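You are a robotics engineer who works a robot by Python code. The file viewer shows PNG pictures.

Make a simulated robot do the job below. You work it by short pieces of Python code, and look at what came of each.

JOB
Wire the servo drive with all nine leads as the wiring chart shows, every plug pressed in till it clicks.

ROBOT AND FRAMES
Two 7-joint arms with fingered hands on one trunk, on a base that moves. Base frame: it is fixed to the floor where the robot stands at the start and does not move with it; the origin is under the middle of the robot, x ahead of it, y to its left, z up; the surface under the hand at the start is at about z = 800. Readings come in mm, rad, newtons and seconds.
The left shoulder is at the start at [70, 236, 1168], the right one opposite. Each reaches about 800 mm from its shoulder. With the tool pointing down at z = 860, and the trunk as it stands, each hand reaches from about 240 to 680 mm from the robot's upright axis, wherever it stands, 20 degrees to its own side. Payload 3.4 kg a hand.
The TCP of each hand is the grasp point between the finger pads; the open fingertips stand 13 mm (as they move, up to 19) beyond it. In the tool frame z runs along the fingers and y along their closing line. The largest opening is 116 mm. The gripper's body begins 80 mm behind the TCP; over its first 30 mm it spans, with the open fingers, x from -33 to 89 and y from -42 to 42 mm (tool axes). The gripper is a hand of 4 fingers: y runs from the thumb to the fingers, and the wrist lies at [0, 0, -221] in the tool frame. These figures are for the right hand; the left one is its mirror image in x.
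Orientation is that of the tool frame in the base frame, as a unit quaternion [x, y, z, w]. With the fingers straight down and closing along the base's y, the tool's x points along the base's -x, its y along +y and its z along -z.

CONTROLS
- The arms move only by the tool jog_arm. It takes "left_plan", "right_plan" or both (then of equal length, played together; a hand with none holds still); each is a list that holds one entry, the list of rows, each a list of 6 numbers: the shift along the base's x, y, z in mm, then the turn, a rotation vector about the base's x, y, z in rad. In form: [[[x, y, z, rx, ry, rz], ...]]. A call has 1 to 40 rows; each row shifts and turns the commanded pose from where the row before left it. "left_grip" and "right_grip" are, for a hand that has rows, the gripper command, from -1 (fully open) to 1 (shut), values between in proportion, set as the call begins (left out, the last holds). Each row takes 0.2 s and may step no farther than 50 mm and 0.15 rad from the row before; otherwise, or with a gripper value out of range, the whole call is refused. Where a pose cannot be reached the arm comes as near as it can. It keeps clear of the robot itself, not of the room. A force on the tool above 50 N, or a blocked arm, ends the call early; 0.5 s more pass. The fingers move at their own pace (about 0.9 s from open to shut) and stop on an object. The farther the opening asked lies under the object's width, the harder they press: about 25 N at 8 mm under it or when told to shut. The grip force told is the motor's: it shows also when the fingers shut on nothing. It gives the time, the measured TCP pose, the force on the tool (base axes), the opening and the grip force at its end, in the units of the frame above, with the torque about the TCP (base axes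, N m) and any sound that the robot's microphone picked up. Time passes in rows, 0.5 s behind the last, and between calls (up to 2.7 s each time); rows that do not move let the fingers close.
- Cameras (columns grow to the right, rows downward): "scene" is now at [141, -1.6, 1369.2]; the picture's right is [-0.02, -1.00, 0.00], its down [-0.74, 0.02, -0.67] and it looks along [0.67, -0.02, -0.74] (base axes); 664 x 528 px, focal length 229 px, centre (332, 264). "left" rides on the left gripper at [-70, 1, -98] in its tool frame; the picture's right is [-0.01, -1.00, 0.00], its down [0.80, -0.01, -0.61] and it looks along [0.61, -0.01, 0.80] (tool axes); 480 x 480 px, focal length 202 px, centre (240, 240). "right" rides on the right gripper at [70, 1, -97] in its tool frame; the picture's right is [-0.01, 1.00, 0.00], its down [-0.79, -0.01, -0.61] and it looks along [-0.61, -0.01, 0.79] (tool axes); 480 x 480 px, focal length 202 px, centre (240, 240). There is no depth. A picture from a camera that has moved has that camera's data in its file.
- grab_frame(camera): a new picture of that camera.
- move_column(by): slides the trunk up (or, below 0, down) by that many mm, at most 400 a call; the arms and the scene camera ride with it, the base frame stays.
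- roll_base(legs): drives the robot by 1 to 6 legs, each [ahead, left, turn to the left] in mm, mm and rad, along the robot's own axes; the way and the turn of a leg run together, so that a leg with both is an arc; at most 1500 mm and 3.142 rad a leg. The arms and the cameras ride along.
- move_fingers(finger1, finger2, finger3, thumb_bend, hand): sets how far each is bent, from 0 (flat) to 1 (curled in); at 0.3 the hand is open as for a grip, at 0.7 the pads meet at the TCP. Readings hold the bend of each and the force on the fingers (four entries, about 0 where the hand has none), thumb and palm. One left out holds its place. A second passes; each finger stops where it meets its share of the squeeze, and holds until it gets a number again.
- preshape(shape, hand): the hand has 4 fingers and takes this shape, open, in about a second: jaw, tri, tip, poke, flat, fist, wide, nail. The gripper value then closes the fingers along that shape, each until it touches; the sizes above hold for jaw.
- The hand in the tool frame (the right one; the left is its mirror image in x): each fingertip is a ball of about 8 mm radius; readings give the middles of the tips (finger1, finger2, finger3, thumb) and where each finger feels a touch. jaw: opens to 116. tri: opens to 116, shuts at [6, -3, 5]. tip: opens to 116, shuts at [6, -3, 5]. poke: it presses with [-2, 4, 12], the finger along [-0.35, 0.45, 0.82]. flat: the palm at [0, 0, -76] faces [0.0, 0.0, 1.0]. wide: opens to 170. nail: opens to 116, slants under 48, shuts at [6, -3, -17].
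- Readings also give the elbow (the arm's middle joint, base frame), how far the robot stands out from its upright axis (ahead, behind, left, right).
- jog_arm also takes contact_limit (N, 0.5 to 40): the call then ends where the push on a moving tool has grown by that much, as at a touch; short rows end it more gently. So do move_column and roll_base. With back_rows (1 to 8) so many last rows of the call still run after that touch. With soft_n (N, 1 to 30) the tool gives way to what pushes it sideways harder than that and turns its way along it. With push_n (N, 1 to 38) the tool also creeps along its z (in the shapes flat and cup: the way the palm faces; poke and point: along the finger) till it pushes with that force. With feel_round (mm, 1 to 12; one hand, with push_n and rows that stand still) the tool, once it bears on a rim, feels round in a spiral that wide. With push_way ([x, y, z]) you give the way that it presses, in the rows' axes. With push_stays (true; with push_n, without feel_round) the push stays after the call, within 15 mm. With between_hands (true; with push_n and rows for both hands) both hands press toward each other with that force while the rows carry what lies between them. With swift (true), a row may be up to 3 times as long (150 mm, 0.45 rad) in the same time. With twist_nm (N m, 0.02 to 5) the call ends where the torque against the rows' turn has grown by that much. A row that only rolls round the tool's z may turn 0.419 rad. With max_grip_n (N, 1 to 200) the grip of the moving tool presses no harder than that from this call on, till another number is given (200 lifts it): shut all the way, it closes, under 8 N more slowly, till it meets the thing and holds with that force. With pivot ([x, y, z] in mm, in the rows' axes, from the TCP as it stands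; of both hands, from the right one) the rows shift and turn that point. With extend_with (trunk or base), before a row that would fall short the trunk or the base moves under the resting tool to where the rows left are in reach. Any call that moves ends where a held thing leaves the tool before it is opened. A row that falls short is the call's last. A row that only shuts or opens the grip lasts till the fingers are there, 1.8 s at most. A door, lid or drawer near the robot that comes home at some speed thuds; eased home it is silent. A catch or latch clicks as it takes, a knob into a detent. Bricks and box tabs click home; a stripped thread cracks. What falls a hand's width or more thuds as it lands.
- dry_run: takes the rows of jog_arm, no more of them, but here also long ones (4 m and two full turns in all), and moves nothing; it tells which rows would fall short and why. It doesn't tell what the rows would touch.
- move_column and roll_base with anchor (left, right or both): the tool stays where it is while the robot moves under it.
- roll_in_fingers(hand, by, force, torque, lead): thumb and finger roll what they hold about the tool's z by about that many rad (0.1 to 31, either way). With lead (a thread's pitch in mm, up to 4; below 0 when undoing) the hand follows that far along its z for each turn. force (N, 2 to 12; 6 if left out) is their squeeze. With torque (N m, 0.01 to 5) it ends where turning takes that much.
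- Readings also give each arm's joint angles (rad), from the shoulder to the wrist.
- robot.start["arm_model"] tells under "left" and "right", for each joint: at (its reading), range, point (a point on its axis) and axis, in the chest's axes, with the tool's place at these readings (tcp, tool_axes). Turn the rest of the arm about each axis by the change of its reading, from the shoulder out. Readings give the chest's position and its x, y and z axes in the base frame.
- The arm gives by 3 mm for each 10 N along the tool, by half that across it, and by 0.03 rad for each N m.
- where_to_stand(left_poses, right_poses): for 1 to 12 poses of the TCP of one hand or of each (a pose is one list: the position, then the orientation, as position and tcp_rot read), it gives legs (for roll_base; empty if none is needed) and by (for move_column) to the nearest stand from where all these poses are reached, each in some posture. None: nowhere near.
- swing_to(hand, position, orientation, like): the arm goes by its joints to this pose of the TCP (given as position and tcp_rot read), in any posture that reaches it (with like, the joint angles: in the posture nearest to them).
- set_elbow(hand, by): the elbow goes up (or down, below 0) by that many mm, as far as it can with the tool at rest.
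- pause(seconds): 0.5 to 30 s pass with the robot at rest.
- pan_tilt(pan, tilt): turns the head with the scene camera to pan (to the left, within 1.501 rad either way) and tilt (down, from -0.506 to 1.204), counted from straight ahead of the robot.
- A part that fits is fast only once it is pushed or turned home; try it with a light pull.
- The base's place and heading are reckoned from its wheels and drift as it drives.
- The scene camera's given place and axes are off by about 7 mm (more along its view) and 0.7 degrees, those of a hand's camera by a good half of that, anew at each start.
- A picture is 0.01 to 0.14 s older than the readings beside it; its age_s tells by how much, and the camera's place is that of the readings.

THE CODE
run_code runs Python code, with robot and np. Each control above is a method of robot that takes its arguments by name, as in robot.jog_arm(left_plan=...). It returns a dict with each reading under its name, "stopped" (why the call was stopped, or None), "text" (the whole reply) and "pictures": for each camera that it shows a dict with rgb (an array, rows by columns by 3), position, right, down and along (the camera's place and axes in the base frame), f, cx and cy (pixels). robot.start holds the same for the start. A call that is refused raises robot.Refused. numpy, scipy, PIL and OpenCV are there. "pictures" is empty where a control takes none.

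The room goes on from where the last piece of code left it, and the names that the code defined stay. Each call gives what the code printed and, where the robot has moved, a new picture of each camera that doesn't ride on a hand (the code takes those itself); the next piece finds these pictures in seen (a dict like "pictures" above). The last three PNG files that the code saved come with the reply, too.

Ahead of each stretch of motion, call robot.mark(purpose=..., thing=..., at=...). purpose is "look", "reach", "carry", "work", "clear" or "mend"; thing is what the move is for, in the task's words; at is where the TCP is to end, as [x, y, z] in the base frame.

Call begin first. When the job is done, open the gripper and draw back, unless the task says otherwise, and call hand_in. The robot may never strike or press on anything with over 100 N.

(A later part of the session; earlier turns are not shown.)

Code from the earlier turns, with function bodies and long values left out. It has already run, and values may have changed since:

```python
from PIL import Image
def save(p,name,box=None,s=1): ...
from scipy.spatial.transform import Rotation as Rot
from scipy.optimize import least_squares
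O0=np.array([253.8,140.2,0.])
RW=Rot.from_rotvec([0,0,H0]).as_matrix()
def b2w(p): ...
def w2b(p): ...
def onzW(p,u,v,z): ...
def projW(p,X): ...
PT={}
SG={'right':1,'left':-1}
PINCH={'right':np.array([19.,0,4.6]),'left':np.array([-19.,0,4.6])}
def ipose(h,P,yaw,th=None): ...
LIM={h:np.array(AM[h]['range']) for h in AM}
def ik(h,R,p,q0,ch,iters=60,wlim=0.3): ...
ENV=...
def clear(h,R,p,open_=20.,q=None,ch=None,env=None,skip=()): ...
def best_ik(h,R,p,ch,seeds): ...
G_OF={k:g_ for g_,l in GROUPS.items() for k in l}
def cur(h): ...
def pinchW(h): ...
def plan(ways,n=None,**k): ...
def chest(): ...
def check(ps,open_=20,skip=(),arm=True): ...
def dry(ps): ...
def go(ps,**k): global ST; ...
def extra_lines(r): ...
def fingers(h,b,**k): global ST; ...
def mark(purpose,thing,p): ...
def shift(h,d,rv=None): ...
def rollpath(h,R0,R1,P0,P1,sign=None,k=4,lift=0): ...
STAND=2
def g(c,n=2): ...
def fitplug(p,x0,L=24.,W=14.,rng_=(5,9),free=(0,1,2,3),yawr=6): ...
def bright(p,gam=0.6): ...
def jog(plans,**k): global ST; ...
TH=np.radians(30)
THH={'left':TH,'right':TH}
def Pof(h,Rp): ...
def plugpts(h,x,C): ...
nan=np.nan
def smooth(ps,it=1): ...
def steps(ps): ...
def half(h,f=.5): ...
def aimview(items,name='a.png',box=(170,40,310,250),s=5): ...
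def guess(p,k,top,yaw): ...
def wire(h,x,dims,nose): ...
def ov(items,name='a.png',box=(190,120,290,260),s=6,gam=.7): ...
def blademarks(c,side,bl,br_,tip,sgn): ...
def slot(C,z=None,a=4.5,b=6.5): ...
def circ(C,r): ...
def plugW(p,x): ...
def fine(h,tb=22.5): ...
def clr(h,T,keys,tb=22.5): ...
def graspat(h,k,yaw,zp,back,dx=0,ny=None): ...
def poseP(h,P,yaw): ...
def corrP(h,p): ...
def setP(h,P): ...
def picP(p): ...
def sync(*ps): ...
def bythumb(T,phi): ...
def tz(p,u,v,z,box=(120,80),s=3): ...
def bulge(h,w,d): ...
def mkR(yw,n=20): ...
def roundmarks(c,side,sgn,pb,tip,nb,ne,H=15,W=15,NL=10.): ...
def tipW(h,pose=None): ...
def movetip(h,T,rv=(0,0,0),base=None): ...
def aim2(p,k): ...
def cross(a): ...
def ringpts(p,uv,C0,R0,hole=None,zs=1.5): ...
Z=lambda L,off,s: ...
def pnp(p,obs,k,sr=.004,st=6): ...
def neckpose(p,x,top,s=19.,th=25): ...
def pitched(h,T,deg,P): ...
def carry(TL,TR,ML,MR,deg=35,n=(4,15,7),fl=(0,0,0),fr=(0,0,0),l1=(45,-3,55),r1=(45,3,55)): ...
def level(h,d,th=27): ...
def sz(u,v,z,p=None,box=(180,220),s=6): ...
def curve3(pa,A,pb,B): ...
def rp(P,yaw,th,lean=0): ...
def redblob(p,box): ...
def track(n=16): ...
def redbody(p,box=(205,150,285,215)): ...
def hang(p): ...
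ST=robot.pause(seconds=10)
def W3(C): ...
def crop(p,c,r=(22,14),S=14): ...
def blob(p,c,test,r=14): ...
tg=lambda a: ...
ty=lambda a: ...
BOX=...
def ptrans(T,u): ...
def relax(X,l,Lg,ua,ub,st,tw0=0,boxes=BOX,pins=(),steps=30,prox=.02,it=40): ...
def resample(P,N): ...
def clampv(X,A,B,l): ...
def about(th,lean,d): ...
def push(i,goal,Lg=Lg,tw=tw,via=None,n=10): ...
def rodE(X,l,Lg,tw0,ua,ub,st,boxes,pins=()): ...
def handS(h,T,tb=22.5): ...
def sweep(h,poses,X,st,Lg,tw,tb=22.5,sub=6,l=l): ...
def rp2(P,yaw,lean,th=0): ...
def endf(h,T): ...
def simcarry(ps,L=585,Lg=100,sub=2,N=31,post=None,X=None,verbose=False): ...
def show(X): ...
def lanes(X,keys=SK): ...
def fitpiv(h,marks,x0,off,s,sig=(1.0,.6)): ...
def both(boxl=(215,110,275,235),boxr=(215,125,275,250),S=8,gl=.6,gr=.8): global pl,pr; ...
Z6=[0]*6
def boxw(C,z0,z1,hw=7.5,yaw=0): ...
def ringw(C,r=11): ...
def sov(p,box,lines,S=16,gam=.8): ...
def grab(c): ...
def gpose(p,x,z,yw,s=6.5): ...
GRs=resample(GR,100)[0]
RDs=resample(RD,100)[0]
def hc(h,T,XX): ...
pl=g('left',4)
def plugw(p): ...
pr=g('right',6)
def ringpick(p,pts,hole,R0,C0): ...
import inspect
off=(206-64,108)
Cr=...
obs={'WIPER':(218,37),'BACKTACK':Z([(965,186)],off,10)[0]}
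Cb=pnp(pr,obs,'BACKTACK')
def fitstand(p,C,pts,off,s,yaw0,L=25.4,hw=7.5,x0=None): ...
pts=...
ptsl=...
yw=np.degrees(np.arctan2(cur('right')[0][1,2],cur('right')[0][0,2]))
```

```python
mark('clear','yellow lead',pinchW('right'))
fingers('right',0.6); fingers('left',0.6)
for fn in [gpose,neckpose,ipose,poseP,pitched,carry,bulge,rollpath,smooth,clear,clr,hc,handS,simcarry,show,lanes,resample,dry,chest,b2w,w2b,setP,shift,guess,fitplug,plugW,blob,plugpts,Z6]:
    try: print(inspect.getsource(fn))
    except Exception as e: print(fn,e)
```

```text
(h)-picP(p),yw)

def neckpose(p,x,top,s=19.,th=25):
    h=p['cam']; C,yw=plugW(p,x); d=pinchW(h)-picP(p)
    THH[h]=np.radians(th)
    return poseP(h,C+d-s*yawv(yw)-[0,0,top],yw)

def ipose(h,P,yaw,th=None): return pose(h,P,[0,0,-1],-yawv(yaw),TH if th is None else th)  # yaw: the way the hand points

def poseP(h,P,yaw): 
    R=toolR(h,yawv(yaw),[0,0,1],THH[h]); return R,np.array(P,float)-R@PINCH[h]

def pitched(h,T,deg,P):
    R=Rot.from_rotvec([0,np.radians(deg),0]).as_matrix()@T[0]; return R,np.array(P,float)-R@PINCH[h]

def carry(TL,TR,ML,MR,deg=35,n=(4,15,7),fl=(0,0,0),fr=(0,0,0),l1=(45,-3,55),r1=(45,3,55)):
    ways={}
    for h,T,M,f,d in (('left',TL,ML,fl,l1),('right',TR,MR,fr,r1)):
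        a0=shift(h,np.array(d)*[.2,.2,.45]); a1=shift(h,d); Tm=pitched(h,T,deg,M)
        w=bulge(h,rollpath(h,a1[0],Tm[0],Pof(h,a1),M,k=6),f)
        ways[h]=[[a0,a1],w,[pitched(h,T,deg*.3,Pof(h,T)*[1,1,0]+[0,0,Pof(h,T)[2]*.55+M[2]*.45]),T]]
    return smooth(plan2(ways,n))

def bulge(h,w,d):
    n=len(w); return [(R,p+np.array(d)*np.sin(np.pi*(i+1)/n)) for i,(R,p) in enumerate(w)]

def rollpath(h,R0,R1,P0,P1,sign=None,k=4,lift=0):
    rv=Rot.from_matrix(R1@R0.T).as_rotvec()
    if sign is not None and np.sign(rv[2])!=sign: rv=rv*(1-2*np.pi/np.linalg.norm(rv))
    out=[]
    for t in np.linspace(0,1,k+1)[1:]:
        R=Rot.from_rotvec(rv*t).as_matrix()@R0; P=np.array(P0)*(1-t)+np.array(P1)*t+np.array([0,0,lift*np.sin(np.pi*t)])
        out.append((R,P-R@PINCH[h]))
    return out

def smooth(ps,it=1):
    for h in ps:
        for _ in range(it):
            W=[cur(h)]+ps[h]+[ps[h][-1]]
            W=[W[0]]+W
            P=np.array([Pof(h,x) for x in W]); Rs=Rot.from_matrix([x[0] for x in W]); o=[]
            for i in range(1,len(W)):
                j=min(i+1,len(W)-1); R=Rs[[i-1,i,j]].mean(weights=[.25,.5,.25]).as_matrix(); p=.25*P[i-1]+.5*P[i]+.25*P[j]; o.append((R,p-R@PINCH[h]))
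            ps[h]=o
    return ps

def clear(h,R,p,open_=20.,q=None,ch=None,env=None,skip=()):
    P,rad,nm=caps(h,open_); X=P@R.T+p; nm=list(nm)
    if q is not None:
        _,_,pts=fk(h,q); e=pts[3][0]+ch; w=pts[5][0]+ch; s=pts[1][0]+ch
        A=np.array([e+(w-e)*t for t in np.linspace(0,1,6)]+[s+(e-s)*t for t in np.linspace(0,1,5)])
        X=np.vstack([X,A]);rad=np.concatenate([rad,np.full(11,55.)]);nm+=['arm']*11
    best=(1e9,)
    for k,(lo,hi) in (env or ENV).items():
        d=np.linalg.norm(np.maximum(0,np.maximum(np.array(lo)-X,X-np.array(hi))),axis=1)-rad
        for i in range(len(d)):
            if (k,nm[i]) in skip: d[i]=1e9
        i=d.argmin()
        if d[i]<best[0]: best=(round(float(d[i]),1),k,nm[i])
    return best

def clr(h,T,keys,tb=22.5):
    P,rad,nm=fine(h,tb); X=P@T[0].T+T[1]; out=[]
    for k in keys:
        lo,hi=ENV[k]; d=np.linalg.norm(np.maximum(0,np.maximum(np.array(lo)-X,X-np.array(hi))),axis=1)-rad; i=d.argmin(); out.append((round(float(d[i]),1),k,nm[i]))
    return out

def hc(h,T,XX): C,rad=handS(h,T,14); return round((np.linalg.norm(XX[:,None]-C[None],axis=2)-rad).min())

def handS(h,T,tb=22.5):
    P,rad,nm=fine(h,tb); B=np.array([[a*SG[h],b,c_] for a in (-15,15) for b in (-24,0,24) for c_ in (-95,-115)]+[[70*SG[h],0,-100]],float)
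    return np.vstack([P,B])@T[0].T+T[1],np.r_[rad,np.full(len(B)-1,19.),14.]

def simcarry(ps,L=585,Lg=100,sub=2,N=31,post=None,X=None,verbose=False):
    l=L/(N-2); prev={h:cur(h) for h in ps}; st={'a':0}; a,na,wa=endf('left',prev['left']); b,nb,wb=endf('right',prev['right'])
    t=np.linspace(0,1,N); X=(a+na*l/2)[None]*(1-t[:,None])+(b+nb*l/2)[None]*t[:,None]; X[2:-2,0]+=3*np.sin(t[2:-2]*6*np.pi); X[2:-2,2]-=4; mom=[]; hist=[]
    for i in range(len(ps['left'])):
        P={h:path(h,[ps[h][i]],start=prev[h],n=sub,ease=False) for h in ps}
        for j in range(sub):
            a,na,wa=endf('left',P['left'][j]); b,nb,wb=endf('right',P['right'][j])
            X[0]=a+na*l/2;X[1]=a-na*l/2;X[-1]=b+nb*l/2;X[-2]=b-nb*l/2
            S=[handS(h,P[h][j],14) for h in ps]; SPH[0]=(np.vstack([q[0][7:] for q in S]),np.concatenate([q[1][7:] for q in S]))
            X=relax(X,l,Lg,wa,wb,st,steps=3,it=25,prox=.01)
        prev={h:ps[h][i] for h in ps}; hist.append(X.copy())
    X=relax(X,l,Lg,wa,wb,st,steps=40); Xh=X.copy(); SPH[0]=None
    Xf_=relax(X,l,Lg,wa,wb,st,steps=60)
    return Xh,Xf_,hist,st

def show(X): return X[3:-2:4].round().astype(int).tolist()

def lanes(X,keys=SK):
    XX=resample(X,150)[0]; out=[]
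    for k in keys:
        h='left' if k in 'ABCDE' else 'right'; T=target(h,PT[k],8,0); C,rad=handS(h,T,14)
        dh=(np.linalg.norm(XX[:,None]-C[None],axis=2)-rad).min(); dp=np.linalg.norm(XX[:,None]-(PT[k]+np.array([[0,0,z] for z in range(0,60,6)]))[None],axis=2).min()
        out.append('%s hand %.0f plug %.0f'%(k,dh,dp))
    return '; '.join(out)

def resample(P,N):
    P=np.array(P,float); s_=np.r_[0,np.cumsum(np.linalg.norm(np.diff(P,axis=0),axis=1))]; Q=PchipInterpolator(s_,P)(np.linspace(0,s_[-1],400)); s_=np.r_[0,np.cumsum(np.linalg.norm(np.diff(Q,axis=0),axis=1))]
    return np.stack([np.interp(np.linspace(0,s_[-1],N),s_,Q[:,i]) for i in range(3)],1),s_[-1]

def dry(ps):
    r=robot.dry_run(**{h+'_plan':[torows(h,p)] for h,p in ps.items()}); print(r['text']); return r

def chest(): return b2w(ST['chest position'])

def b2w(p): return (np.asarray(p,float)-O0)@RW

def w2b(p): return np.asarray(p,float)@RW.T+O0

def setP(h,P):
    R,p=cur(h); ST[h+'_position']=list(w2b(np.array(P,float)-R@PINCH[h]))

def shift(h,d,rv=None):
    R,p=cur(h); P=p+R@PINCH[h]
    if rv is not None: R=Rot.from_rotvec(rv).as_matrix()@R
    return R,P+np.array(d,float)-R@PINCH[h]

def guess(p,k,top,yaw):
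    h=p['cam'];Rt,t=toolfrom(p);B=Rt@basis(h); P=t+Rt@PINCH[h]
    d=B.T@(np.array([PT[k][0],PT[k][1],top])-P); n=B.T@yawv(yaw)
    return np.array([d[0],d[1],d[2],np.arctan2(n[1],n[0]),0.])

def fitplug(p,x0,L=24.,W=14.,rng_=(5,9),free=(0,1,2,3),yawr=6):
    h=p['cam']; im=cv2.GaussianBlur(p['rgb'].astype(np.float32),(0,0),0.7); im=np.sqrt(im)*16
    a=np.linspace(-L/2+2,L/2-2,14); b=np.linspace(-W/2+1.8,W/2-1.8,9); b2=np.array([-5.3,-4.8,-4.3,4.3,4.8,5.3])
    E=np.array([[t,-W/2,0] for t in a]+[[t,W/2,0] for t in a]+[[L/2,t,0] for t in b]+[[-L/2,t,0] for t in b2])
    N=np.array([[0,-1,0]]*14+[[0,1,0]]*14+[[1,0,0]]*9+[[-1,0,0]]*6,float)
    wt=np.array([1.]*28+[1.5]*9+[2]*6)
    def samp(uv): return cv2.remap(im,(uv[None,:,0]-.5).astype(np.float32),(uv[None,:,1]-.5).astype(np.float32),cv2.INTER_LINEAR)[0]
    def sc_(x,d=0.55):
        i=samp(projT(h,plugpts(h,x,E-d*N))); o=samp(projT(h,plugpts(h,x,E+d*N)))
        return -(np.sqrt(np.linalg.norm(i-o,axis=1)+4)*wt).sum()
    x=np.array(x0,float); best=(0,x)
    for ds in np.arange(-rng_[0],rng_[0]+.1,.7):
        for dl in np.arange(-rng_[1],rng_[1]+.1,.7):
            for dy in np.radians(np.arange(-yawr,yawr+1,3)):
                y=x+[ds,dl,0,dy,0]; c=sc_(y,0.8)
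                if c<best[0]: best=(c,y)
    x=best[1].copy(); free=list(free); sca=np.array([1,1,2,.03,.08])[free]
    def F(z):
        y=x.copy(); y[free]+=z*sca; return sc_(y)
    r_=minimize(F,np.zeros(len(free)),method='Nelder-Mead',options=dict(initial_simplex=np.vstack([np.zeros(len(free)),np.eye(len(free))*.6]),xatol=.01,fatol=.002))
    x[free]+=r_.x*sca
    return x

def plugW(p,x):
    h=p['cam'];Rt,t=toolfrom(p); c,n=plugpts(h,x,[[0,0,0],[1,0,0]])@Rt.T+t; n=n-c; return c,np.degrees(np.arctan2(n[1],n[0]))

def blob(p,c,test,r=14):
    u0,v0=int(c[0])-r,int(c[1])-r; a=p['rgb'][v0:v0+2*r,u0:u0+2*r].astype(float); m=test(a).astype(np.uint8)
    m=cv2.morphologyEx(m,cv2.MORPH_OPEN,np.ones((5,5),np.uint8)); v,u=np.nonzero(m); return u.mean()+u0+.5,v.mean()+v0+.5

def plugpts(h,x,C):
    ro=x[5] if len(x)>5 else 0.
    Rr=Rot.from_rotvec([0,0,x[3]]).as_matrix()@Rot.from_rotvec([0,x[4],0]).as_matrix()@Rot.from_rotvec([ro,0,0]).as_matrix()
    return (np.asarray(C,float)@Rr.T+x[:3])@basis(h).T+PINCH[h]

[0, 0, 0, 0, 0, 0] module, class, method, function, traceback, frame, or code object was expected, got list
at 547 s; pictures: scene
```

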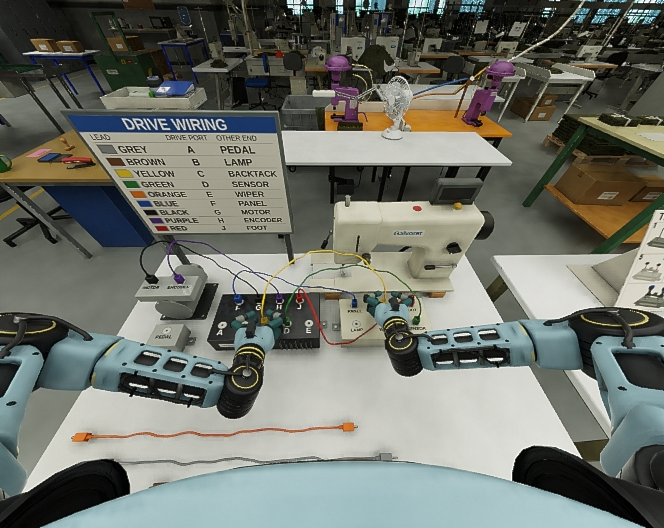

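```python
print(ENV); print(PT); print(G_OF); print(STAND, RW); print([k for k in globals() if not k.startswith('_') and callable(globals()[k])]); print({k:ST[k] for k in ST if k not in('text','pictures')})
```

```text
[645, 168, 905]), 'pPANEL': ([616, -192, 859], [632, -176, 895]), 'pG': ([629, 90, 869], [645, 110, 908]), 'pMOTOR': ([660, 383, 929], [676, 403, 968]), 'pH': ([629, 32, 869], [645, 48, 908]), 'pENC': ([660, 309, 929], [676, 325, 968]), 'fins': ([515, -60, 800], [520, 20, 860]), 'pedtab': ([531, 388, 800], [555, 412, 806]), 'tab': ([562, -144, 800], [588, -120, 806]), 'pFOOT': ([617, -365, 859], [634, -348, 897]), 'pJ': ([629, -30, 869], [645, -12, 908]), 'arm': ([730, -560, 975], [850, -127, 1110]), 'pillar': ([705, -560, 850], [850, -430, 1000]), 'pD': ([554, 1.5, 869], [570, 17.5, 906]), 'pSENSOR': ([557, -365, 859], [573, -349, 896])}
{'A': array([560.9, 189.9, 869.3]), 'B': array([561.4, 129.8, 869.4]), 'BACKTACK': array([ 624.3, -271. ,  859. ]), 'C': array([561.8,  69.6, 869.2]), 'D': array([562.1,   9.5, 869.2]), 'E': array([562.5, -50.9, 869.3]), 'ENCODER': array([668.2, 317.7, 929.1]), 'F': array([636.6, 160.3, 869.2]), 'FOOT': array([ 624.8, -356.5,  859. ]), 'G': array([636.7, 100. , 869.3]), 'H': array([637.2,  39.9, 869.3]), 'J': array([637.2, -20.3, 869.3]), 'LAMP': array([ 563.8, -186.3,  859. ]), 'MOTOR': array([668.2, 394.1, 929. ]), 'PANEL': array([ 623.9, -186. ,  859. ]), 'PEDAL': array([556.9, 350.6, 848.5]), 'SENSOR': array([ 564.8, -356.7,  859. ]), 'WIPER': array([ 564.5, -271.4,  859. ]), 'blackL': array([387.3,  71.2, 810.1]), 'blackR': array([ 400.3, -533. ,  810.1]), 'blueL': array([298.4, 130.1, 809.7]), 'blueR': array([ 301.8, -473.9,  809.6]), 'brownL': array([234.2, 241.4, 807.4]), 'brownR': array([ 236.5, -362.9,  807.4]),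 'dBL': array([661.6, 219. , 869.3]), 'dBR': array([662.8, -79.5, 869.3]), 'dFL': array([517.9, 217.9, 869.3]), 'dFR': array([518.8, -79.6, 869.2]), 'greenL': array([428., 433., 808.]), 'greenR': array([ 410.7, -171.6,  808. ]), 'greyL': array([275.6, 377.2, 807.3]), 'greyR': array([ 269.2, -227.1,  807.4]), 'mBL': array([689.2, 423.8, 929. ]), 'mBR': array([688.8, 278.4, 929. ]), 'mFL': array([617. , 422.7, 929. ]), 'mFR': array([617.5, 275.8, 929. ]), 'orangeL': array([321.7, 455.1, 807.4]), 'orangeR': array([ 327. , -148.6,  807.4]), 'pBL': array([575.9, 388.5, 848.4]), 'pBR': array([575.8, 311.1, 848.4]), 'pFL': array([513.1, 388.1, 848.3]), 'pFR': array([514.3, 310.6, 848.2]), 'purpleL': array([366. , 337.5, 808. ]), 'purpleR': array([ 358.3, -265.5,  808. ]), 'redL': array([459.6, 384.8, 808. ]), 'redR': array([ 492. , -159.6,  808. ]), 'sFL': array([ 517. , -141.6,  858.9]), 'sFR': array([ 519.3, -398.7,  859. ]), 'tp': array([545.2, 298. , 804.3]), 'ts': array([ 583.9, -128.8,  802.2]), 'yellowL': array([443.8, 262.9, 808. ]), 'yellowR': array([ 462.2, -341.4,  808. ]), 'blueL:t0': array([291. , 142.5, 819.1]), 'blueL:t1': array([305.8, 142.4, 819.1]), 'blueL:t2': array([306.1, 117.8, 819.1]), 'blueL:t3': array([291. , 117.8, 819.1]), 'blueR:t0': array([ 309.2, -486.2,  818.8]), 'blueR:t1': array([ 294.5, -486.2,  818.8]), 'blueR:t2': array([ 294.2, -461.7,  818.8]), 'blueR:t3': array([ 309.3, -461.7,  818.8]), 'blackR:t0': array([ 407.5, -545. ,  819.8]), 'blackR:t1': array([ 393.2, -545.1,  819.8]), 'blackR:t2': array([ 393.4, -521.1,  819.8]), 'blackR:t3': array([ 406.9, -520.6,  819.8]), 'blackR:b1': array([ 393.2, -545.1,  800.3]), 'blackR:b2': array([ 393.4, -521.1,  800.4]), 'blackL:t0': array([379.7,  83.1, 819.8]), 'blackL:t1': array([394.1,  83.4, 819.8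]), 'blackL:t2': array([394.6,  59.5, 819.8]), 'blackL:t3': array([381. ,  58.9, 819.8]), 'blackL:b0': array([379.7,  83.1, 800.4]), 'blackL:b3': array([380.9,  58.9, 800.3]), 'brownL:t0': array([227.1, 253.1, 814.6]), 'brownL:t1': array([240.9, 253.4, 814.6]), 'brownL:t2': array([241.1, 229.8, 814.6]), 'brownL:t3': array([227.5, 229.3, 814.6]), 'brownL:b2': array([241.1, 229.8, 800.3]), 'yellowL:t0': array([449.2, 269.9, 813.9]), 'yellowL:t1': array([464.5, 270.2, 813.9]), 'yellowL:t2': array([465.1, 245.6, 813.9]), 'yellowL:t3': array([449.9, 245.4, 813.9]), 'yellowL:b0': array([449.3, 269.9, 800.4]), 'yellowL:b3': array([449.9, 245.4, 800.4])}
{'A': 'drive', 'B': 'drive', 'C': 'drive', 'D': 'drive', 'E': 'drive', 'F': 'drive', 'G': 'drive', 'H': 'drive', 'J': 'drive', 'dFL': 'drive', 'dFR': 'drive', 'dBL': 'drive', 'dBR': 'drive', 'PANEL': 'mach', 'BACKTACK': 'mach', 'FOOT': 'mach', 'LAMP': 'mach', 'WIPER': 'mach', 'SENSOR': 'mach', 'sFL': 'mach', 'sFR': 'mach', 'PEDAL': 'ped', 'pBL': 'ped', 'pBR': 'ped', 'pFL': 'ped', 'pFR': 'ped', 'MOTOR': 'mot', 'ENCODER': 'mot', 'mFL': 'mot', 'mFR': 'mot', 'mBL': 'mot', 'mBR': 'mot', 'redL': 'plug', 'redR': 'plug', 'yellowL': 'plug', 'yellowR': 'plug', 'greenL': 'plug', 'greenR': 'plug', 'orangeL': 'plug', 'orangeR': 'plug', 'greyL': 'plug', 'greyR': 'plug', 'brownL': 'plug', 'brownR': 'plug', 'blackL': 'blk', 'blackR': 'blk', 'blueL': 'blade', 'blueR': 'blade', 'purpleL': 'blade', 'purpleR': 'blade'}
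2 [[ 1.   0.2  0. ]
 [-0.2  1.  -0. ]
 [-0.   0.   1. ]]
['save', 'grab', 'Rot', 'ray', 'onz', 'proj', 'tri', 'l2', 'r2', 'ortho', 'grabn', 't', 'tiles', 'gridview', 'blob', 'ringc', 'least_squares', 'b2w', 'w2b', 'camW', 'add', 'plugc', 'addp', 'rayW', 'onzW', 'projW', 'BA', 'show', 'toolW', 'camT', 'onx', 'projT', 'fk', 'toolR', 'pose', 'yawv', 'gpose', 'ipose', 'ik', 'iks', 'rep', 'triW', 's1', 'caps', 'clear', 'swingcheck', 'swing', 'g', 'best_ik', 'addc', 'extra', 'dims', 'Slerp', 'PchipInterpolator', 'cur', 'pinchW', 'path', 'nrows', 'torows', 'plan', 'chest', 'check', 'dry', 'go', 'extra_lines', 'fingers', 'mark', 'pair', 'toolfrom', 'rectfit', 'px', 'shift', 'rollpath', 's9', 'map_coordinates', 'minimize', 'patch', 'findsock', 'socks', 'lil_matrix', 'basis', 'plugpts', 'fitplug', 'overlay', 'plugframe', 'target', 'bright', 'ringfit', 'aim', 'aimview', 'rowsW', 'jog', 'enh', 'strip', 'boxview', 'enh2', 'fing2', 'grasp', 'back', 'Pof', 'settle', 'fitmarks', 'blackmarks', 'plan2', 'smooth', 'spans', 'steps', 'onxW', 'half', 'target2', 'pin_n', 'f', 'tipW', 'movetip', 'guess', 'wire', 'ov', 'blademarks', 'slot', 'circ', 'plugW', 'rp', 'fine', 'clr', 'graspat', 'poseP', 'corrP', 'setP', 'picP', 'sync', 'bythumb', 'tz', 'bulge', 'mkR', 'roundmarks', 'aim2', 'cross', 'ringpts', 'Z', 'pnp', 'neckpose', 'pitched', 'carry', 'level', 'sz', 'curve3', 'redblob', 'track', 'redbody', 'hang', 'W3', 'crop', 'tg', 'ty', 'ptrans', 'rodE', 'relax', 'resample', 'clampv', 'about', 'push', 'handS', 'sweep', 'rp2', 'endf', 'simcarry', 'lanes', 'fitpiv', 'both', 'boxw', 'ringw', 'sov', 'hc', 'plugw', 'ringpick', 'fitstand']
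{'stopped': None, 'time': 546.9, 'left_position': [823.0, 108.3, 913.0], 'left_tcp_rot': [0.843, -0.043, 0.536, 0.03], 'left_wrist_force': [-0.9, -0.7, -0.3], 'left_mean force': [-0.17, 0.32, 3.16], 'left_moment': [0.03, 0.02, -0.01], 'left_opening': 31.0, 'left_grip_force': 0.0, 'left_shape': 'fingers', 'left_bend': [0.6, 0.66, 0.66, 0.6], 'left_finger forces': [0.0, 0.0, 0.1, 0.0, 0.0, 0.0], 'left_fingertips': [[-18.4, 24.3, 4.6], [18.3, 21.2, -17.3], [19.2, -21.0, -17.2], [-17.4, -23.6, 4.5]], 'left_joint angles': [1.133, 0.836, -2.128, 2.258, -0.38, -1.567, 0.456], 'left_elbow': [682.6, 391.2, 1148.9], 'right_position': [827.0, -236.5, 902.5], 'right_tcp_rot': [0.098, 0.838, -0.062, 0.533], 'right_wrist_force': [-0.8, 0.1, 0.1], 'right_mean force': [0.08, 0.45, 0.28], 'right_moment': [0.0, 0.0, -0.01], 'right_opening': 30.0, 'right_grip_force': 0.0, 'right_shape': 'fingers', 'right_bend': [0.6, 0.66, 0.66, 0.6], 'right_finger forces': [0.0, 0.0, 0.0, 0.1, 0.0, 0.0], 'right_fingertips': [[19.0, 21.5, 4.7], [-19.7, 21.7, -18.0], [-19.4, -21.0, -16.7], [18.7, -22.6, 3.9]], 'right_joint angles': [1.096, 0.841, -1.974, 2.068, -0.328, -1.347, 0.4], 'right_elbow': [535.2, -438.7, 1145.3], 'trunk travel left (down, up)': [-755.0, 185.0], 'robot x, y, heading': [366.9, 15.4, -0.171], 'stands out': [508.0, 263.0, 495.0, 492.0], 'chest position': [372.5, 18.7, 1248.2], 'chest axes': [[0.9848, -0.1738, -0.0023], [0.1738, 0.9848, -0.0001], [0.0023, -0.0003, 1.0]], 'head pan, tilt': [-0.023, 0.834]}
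at 547 s; pictures: none, as the robot has not moved
```

```python
print(ENV); print(THH,TH,PINCH,LIM,O0,np.degrees(np.arctan2(RW[1,0],RW[0,0])), chest())
```

```text
{'table': ([203, -680, 700], [905, 535, 800]), 'drive': ([519.3, -82.5, 800], [664, 218, 870]), 'mach': ([519.8, -396, 800], [646, -143.8, 859.5]), 'ped': ([511.8, 308, 800], [576, 388, 849]), 'motbox': ([615, 277, 895], [690, 426, 929]), 'motor': ([600, 300, 800], [770, 400, 912]), 'bed': ([700, -560, 800], [890, -40, 850]), 'head': ([726, -225, 880], [850, -127, 1110]), 'chart': ([835, -10, 950], [860, 480, 1320]), 'knob': ([697, -240, 955], [730, -200, 995]), 'lever': ([700, -197, 1020], [730, -185, 1045]), 'pF': ([629, 152, 869], [645, 168, 905]), 'pPANEL': ([616, -192, 859], [632, -176, 895]), 'pG': ([629, 90, 869], [645, 110, 908]), 'pMOTOR': ([660, 383, 929], [676, 403, 968]), 'pH': ([629, 32, 869], [645, 48, 908]), 'pENC': ([660, 309, 929], [676, 325, 968]), 'fins': ([515, -60, 800], [520, 20, 860]), 'pedtab': ([531, 388, 800], [555, 412, 806]), 'tab': ([562, -144, 800], [588, -120, 806]), 'pFOOT': ([617, -365, 859], [634, -348, 897]), 'pJ': ([629, -30, 869], [645, -12, 908]), 'arm': ([730, -560, 975], [850, -127, 1110]), 'pillar': ([705, -560, 850], [850, -430, 1000]), 'pD': ([554, 1.5, 869], [570, 17.5, 906]), 'pSENSOR': ([557, -365, 859], [573, -349, 896])}
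{'left': np.float64(0.4363323129985824), 'right': np.float64(0.4363323129985824)} 0.5235987755982988 {'right': array([19. ,  0. ,  4.6]), 'left': array([-19. ,   0. ,   4.6])} {'left': array([[-1.2,  3. ],
       [-0.4,  2.6],
       [-2.6,  2.6],
       [ 0. ,  2.5],
       [-2.9,  2.9],
       [-2. ,  2. ],
       [-3. ,  3. ]]), 'right': array([[-1.2,  3. ],
       [-0.4,  2.6],
       [-2.6,  2.6],
       [ 0. ,  2.5],
       [-2.9,  2.9],
       [-2. ,  2. ],
       [-3. ,  3. ]])} [253.8 140.2   0. ] -9.998113525032865 [ 138.   -99.  1248.2]
at 547 s; pictures: none, as the robot has not moved
```

```python
ENV['pC']=([554,61.5,869],[570,77.5,906]); ENV['pBACKTACK']=([616,-279,859],[633,-263,896])
ps=g('scene',4)
orange=lambda a:(a[...,0]>170)&(a[...,0]-a[...,2]>90)&(a[...,1]<160)
for k in ('orangeL','orangeR'):
    uv=blob(ps,projW(ps,PT[k]),orange); print(k,onzW(ps,*uv,810),PT[k])
save(ps,'a.png',box=(50,400,420,500),s=4)
QP={'left':[np.array([.3,.6,-1.2,2.,0,0,0]),np.array(ST['left_joint angles'])],'right':[np.array([.3,.6,-1.2,2.,0,0,0]),np.array(ST['right_joint angles'])]}
leads={'orange':(('left',PT['orangeL'],'E'),('right',PT['orangeR'],'WIPER')),'brown':(('left',PT['brownL'],'B'),('right',PT['brownR'],'LAMP')),'grey':(('left',PT['greyL'],'PEDAL'),('right',PT['greyR'],'A'))}
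def test(lead,bx,by,cz=1248,yaws=(0,0),verbose=True):
    ch=np.array([bx,by,cz]); out=[]
    for (h,P,k),yw in zip(leads[lead],yaws):
        T=ipose(h,PT[k]+[0,0,36],yw,np.radians(25)); (q,e,el),m=best_ik(h,*T,ch,[np.array(ST[h+'_joint angles'])])
        G=poseP(h,[P[0],P[1]-SG[h]*-6.5,812],90 if h=='left' else -90)
        # roll there
        qq=q.copy(); mm=9; em=0
        for R,p in rollpath(h,T[0],G[0],Pof(h,T),Pof(h,G),k=14,lift=90):
            qq,ee,el=ik(h,R,p,qq,ch,14); mm=min(mm,np.min(np.minimum(qq-LIM[h][:,0],LIM[h][:,1]-qq))); em=max(em,ee)
        out.append('%s ins m%.2f e%.0f | way m%.2f e%.0f q%s'%(h[0],m,e,mm,em,qq.round(1).tolist()))
    print(lead,bx,by,cz,' ;; '.join(out))
np.set_printoptions(precision=1,suppress=True)
for b in ((138,-99),(60,-60),(0,0),(0,-60),(-30,0)):
    for ld in leads: test(ld,*b)
```

```text
orangeL [321.8 458.4 810. ] [321.7 455.1 807.4]
orangeR [ 327.7 -149.1  810. ] [ 327.  -148.6  807.4]
orange 138 -99 1248 l ins m0.41 e0 | way m0.02 e211 q[-0.1, 1.8, -1.1, 2.1, 0.5, -0.8, -2.0] ;; r ins m0.25 e0 | way m0.02 e62 q[1.1, -0.1, -2.1, 1.8, 1.2, -1.6, -1.1]
brown 138 -99 1248 l ins m0.18 e0 | way m0.02 e556 q[0.2, 1.3, -1.7, 2.5, 0.1, -1.6, -1.6] ;; r ins m0.36 e0 | way m0.02 e243 q[0.4, 0.9, -1.8, 2.4, 0.2, -1.9, -1.4]
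grey 138 -99 1248 l ins m0.53 e0 | way m0.04 e0 q[-0.6, 1.8, -0.7, 2.3, 0.3, -1.0, -1.6] ;; r ins m0.02 e300 | way m0.02 e182 q[1.1, 0.1, -2.3, 2.1, 1.1, -1.6, -0.9]
orange 60 -60 1248 l ins m0.58 e0 | way m0.02 e0 q[0.7, 1.6, -1.6, 2.1, 0.7, -1.1, -2.2] ;; r ins m0.43 e0 | way m0.10 e0 q[1.2, 0.1, -2.0, 1.8, 1.2, -1.6, -1.3]
brown 60 -60 1248 l ins m0.40 e0 | way m0.02 e115 q[0.6, 1.1, -1.8, 2.4, 0.5, -1.7, -1.6] ;; r ins m0.50 e0 | way m0.02 e94 q[0.7, 1.1, -1.9, 2.4, 0.5, -1.7, -1.6]
grey 60 -60 1248 l ins m0.62 e0 | way m0.12 e0 q[-0.5, 1.5, -0.5, 2.3, 0.5, -1.3, -2.0] ;; r ins m0.02 e265 | way m0.02 e90 q[1.2, 0.3, -2.2, 2.1, 1.1, -1.6, -1.1]
orange 0 0 1248 l ins m0.51 e0 | way m0.25 e0 q[0.9, 1.3, -1.7, 2.0, 0.8, -1.3, -2.2] ;; r ins m0.63 e0 | way m0.27 e0 q[1.2, 0.3, -2.0, 1.8, 1.1, -1.6, -1.5]
brown 0 0 1248 l ins m0.65 e0 | way m0.09 e0 q[1.0, 0.7, -2.0, 2.2, 0.8, -1.7, -1.4] ;; r ins m0.64 e0 | way m0.07 e0 q[0.8, 1.3, -1.7, 2.3, 0.6, -1.5, -1.8]
grey 0 0 1248 l ins m0.70 e0 | way m0.20 e0 q[0.9, 1.2, -1.7, 2.2, 0.7, -1.5, -1.9] ;; r ins m0.02 e107 | way m0.13 e0 q[1.2, 0.6, -2.1, 2.1, 0.9, -1.6, -1.5]
orange 0 -60 1248 l ins m0.71 e0 | way m0.24 e0 q[0.9, 1.4, -1.7, 1.9, 0.8, -1.2, -2.3] ;; r ins m0.63 e0 | way m0.31 e0 q[1.2, 0.1, -2.0, 1.6, 1.2, -1.6, -1.5]
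brown 0 -60 1248 l ins m0.59 e0 | way m0.05 e0 q[0.9, 1.0, -1.9, 2.3, 0.7, -1.6, -1.6] ;; r ins m0.69 e0 | way m0.07 e0 q[0.9, 1.0, -1.9, 2.3, 0.7, -1.6, -1.6]
grey 0 -60 1248 l ins m0.81 e0 | way m0.29 e0 q[0.7, 1.4, -1.6, 2.1, 0.7, -1.3, -2.1] ;; r ins m0.02 e339 | way m0.02 e152 q[1.3, 0.4, -2.1, 2.0, 1.1, -1.6, -1.3]
orange -30 0 1248 l ins m0.47 e0 | way m0.36 e0 q[1.0, 1.3, -1.7, 1.9, 0.8, -1.3, -2.2] ;; r ins m0.74 e0 | way m0.39 e0 q[1.2, 0.3, -1.9, 1.7, 1.1, -1.6, -1.6]
brown -30 0 1248 l ins m0.76 e0 | way m0.19 e0 q[1.1, 0.7, -2.0, 2.1, 0.9, -1.6, -1.5] ;; r ins m0.75 e0 | way m0.17 e0 q[0.9, 1.2, -1.8, 2.2, 0.7, -1.5, -1.9]
grey -30 0 1248 l ins m0.81 e0 | way m0.31 e0 q[1.0, 1.2, -1.8, 2.1, 0.7, -1.5, -2.0] ;; r ins m0.02 e208 | way m0.08 e0 q[1.2, 0.6, -2.0, 2.0, 1.0, -1.6, -1.5]
at 547 s; pictures: a.png
```

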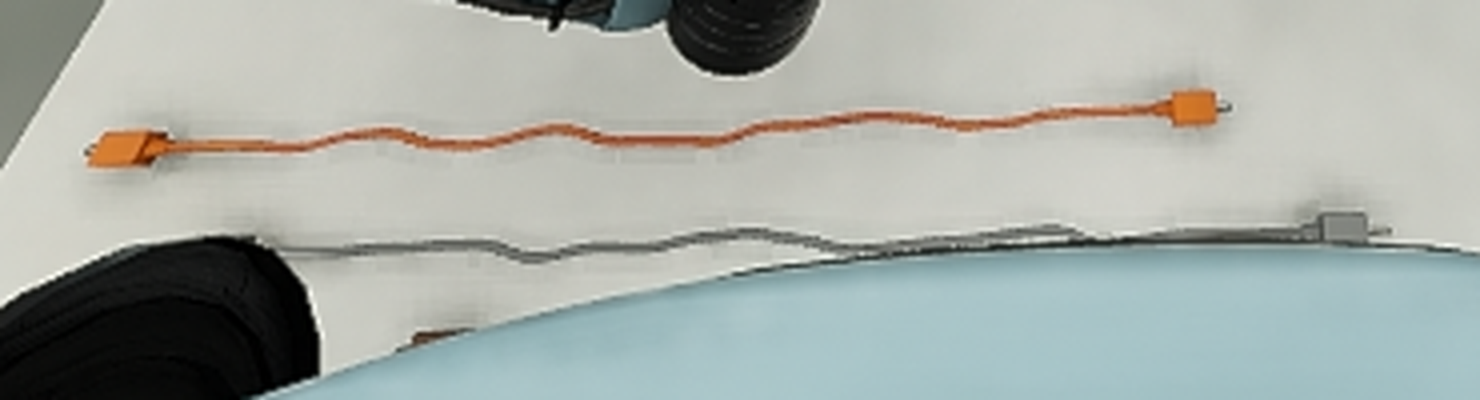

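```python
pl=g('left',1); pr=g('right',1); sync(pl,pr)
ways={'left':[shift('left',[-16,0,10]),shift('left',[-45,0,40])],'right':[shift('right',[-14,0,14]),shift('right',[-42,0,58])]}
pp=plan(ways,n=4); check(pp,open_=30); steps(pp)
mark('clear','yellow lead',Pof('right',pp['right'][-1]))
go(pp)
pl=g('left',3); pr=g('right',3); ps0=g('scene',4)
im=Image.new('RGB',(1440,720)); im.paste(Image.fromarray(bright(pl,.7)['rgb']).resize((720,720),Image.LANCZOS),(0,0)); im.paste(Image.fromarray(pr['rgb']).resize((720,720),Image.LANCZOS),(720,0)); im.save('a.png')
save(ps0,'b.png',box=(130,220,460,370),s=4)
```

```text
left 4 rows; clearance (4.3, 'pC', 'tip', 0) margin 0.05 err 0.0 [0.68, 1.0, -1.72, 2.47, -0.57, -1.58, 0.16]
right 4 rows; clearance (5.8, 'pBACKTACK', 'tip', 0) margin 0.16 err 0.0 [0.87, 1.0, -1.69, 2.35, -0.36, -1.44, 0.16]
left 4 max step 21.0 turn 0.000
right 4 max step 24.9 turn 0.000
left pinch [516.3  66.9 934.4] err [-1.7  0.  -0.1] [0. 0. 0.] F [-0.5  0.3  0. ] q [1.09, 0.9, -2.12, 2.47, -0.44, -1.71, 0.37]
right pinch [ 585.5 -273.9  940.1] err [ 1.5 -1.7 -0.9] [ 0. -0. -0.] F [-0.3 -0.5 -0.3] q [1.16, 0.96, -1.99, 2.35, -0.3, -1.49, 0.32]
at 548 s; pictures: scene, a.png, b.png
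```

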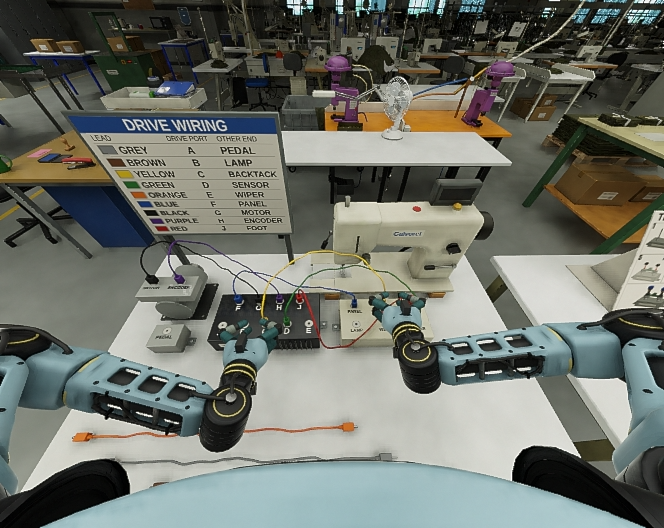

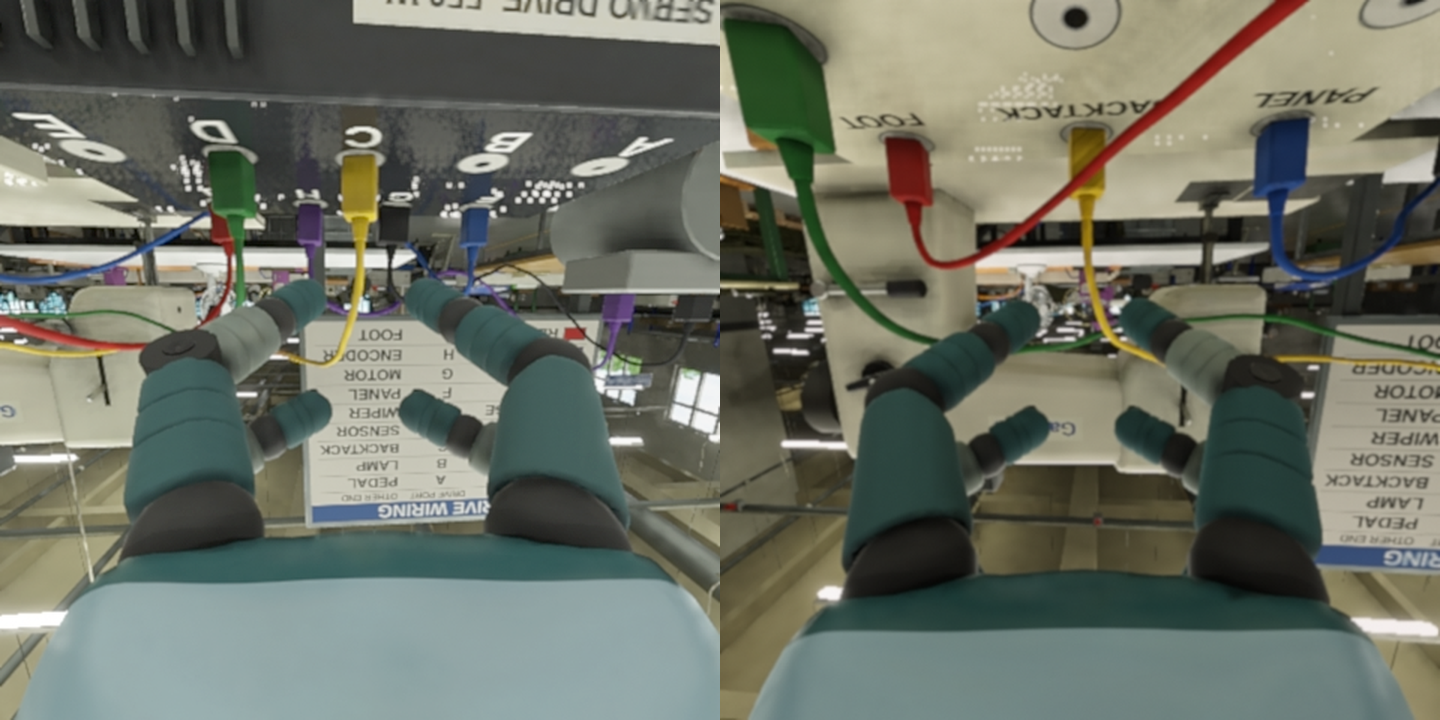

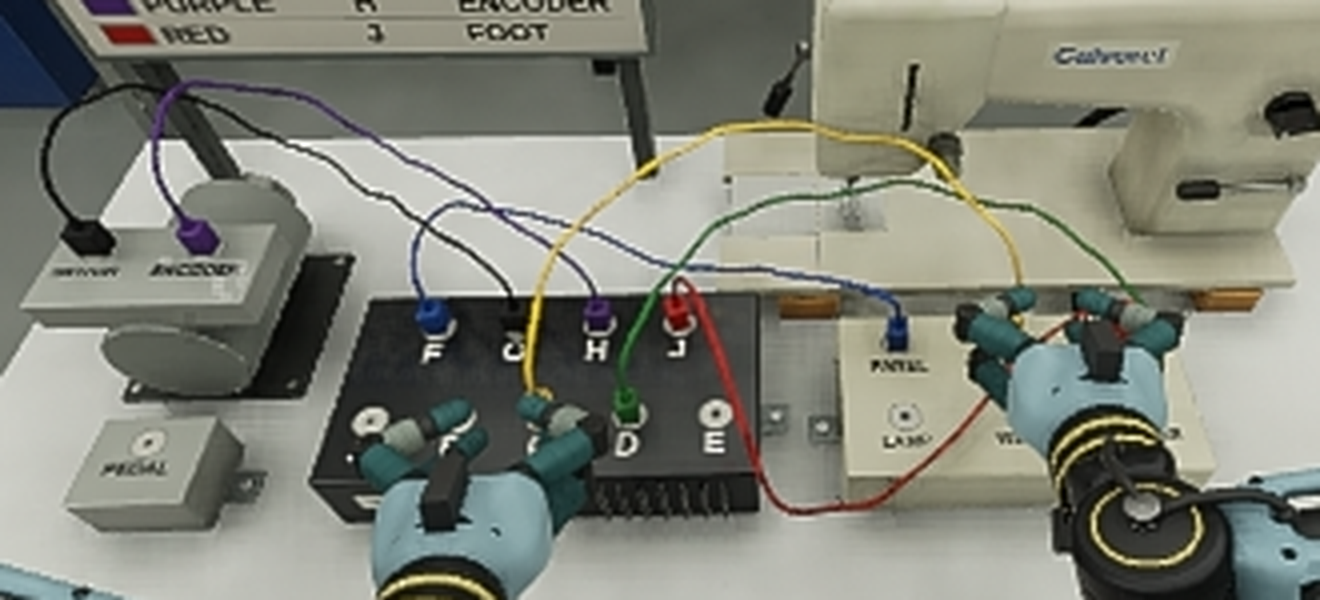

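```python
mark('reach','orange lead',pinchW('left')+[-168,99,0])
ST=robot.roll_base(legs=[[-168,99,0]]); print(ST['stopped'],ST['robot x, y, heading'],chest(),pinchW('left'),pinchW('right')); extra_lines(ST)
STAND=3
ps=g('scene',6); save(ps,'a.png',box=(130,170,530,440),s=3.5)
```

```text
None [221.7, 146.8, -0.167] [ -33.6   -0.4 1248.5] [345.9 167.6 934.1] [ 412.8 -171.8  939.1]
at 551 s; pictures: scene, a.png
```

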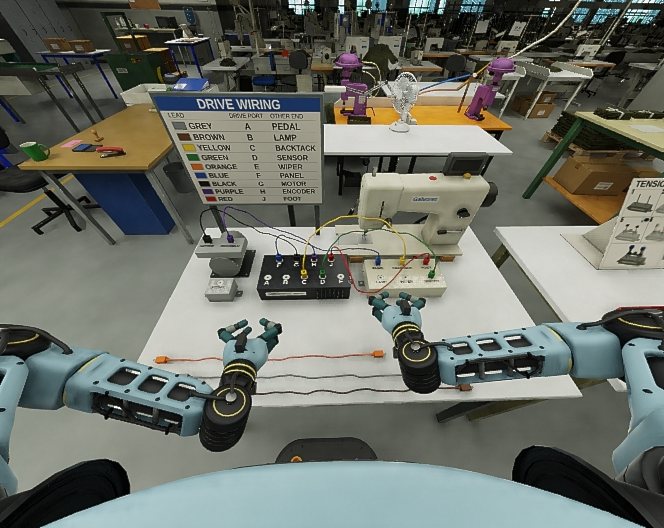

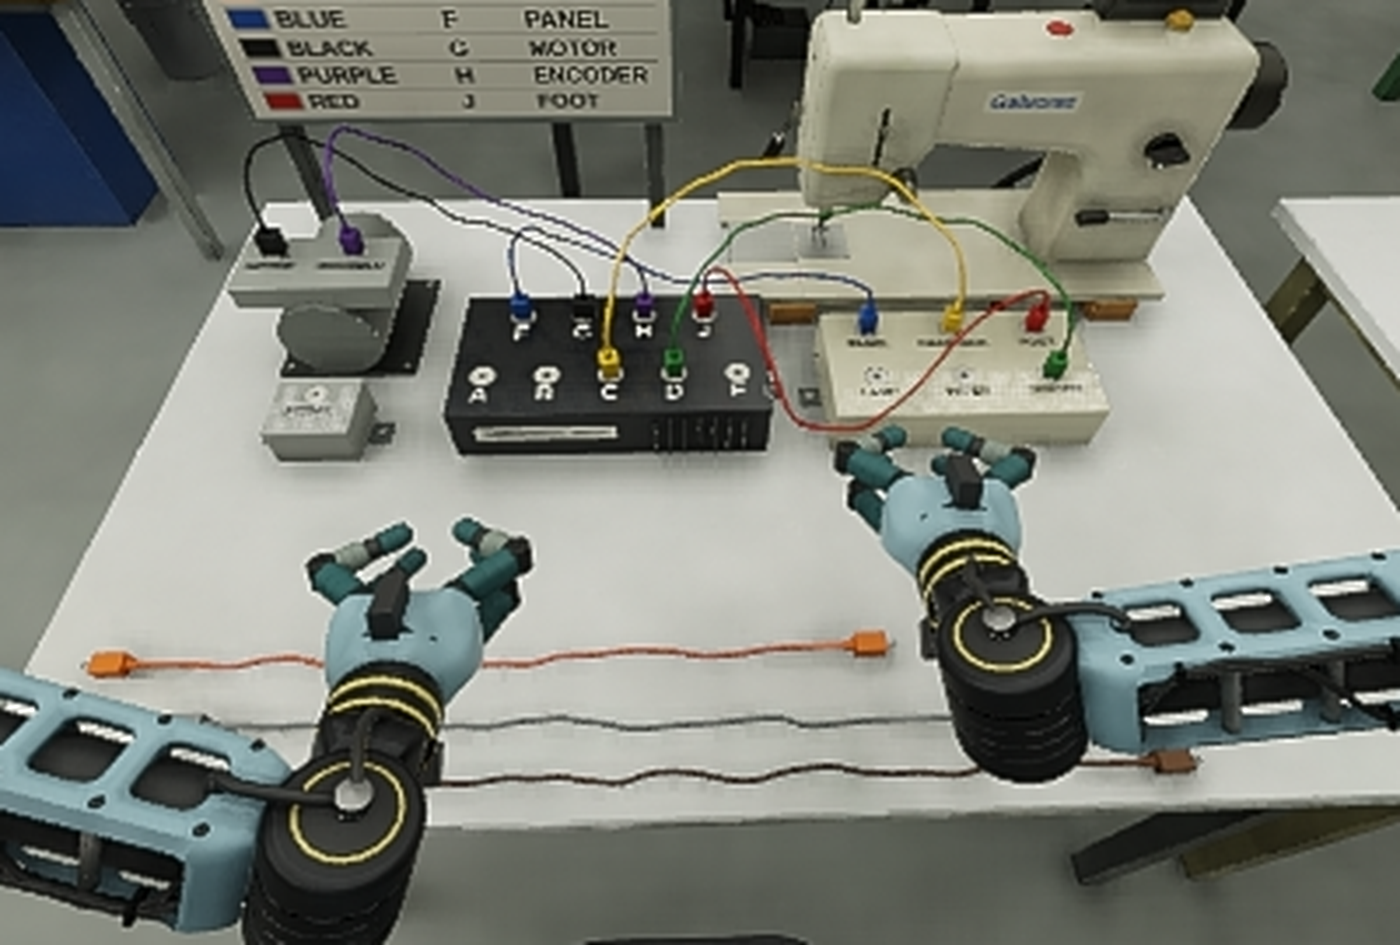

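```python
o3=dict(A=(483,376),B=(546,376),E=(737,373),LAMP=(876,376),WIPER=(964,376),PEDAL=(316,394))
o3={k:Z([v],(130,170),3.5)[0] for k,v in o3.items()}
o2={k:Z([v],(130,220),4)[0] for k,v in dict(A=(370,421),E=(716,414),LAMP=(905,416),PEDAL=(149,443)).items()}
for p,o in ((ps0,o2),(ps,o3)):
    for k,uv in o.items(): print(k,onzW(p,*uv,PT[k][2])-PT[k])
for k,c in (('orangeL',(110,665)),('orangeR',(869,643))):
    a=Z([c],(130,170),3.5)[0]; print(k,onzW(ps,*a,810)-PT[k])
pl=g('left',3); pr=g('right',3)
im=Image.new('RGB',(1440,720)); im.paste(Image.fromarray(bright(pl,.7)['rgb']).resize((720,720),Image.LANCZOS),(0,0)); im.paste(Image.fromarray(pr['rgb']).resize((720,720),Image.LANCZOS),(720,0)); im.save('a.png')
```

```text
A [ 0.6 -0.2  0. ]
E [ 0.3 -0.6  0. ]
LAMP [ 0.4 -0.5  0. ]
PEDAL [ 0.9 -0.5  0. ]
A [-3.1  1.3  0. ]
B [-4.2  2.3  0. ]
E [-3.4  2.5  0. ]
LAMP [-1.6  2.8  0. ]
WIPER [-3.1  2.3  0. ]
PEDAL [-3.   1.8  0. ]
orangeL [-4.3  0.7  2.6]
orangeR [-2.1  0.9  2.6]
at 551 s; pictures: a.png
```

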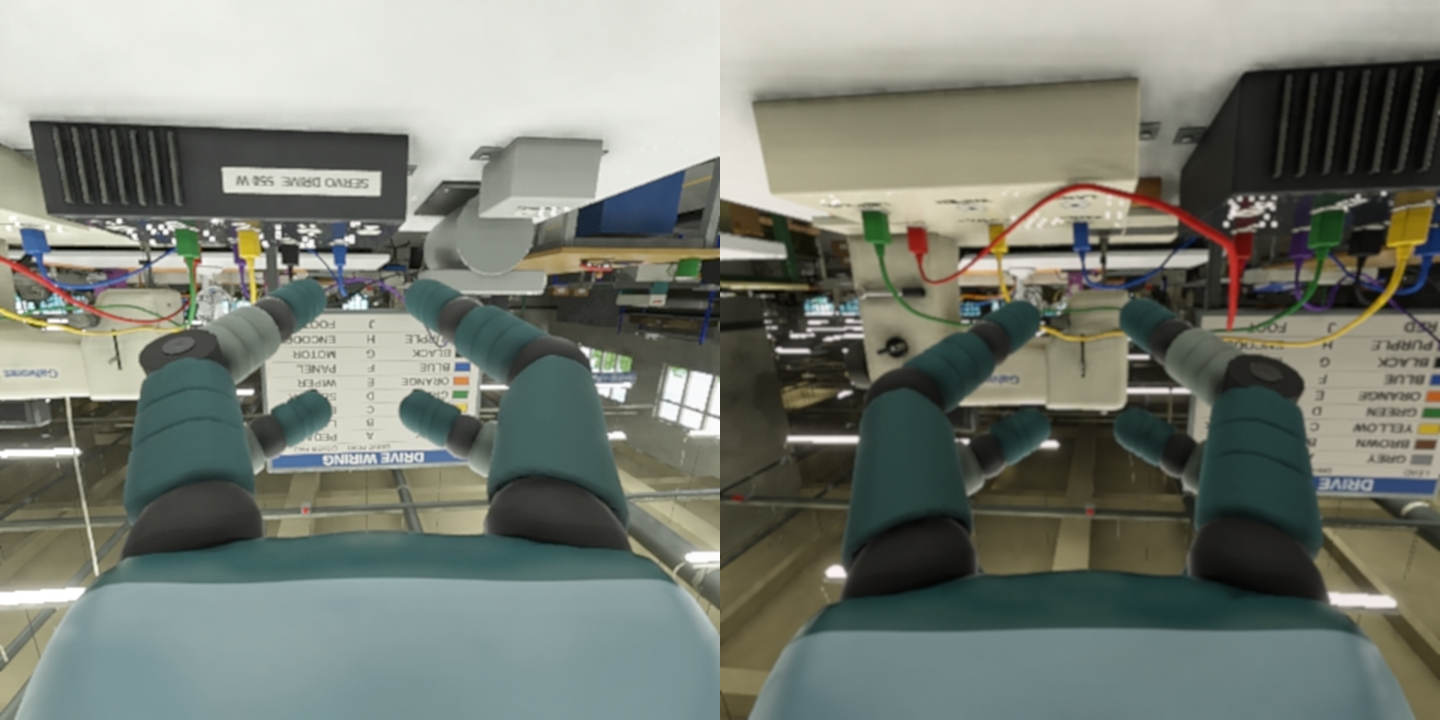

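```python
d=np.array([-3.3,1.9,0]); O0=O0+d@RW.T; ps0['position']=list(np.array(ps0['position'])+d@RW.T)
print(RDs.round()[::3] if hasattr(RDs,'round') else RDs); print(np.round(GRs)[::3]); print(BOX)
save(ps,'b.png',box=(290,200,450,305),s=8)
```

```text
[[ 642.  -23.  908.]
 [ 639.  -25.  924.]
 [ 632.  -29.  938.]
 [ 620.  -34.  948.]
 [ 606.  -39.  953.]
 [ 590.  -44.  954.]
 [ 575.  -49.  955.]
 [ 559.  -53.  955.]
 [ 544.  -59.  953.]
 [ 530.  -64.  946.]
 [ 517.  -69.  938.]
 [ 506.  -75.  928.]
 [ 497.  -80.  916.]
 [ 491.  -86.  902.]
 [ 488.  -96.  889.]
 [ 490. -110.  883.]
 [ 495. -126.  882.]
 [ 498. -142.  882.]
 [ 503. -157.  882.]
 [ 513. -169.  886.]
 [ 523. -181.  890.]
 [ 533. -193.  893.]
 [ 544. -205.  896.]
 [ 555. -217.  899.]
 [ 566. -228.  902.]
 [ 577. -239.  906.]
 [ 588. -250.  911.]
 [ 598. -262.  916.]
 [ 606. -275.  922.]
 [ 613. -289.  925.]
 [ 618. -305.  925.]
 [ 622. -320.  924.]
 [ 624. -335.  918.]
 [ 626. -348.  908.]]
[[ 567.    9.  905.]
 [ 573.    7.  921.]
 [ 581.    3.  936.]
 [ 590.   -3.  948.]
 [ 602.  -11.  958.]
 [ 614.  -21.  964.]
 [ 628.  -31.  967.]
 [ 643.  -39.  968.]
 [ 657.  -49.  968.]
 [ 668.  -62.  967.]
 [ 678.  -76.  965.]
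 [ 686.  -91.  964.]
 [ 693. -106.  962.]
 [ 697. -123.  961.]
 [ 699. -140.  959.]
 [ 704. -156.  957.]
 [ 711. -172.  956.]
 [ 714. -189.  955.]
 [ 712. -206.  955.]
 [ 708. -222.  955.]
 [ 698. -236.  957.]
 [ 688. -250.  958.]
 [ 683. -266.  960.]
 [ 676. -281.  962.]
 [ 663. -293.  965.]
 [ 649. -302.  966.]
 [ 635. -312.  966.]
 [ 620. -322.  966.]
 [ 607. -332.  964.]
 [ 595. -341.  957.]
 [ 584. -350.  946.]
 [ 576. -355.  932.]
 [ 569. -358.  916.]
 [ 564. -358.  900.]]
[([203, -680, 700], [905, 535, 800.5]), ([519.3, -82.5, 800], [664, 218, 869]), ([519.8, -396, 800], [646, -143.8, 859]), ([700, -560, 825], [890, -40, 850]), ([726, -220, 890], [850, -127, 1110]), ([735, -560, 985], [850, -127, 1110]), ([511.8, 308, 800], [576, 388, 849])]
at 551 s; pictures: b.png
```

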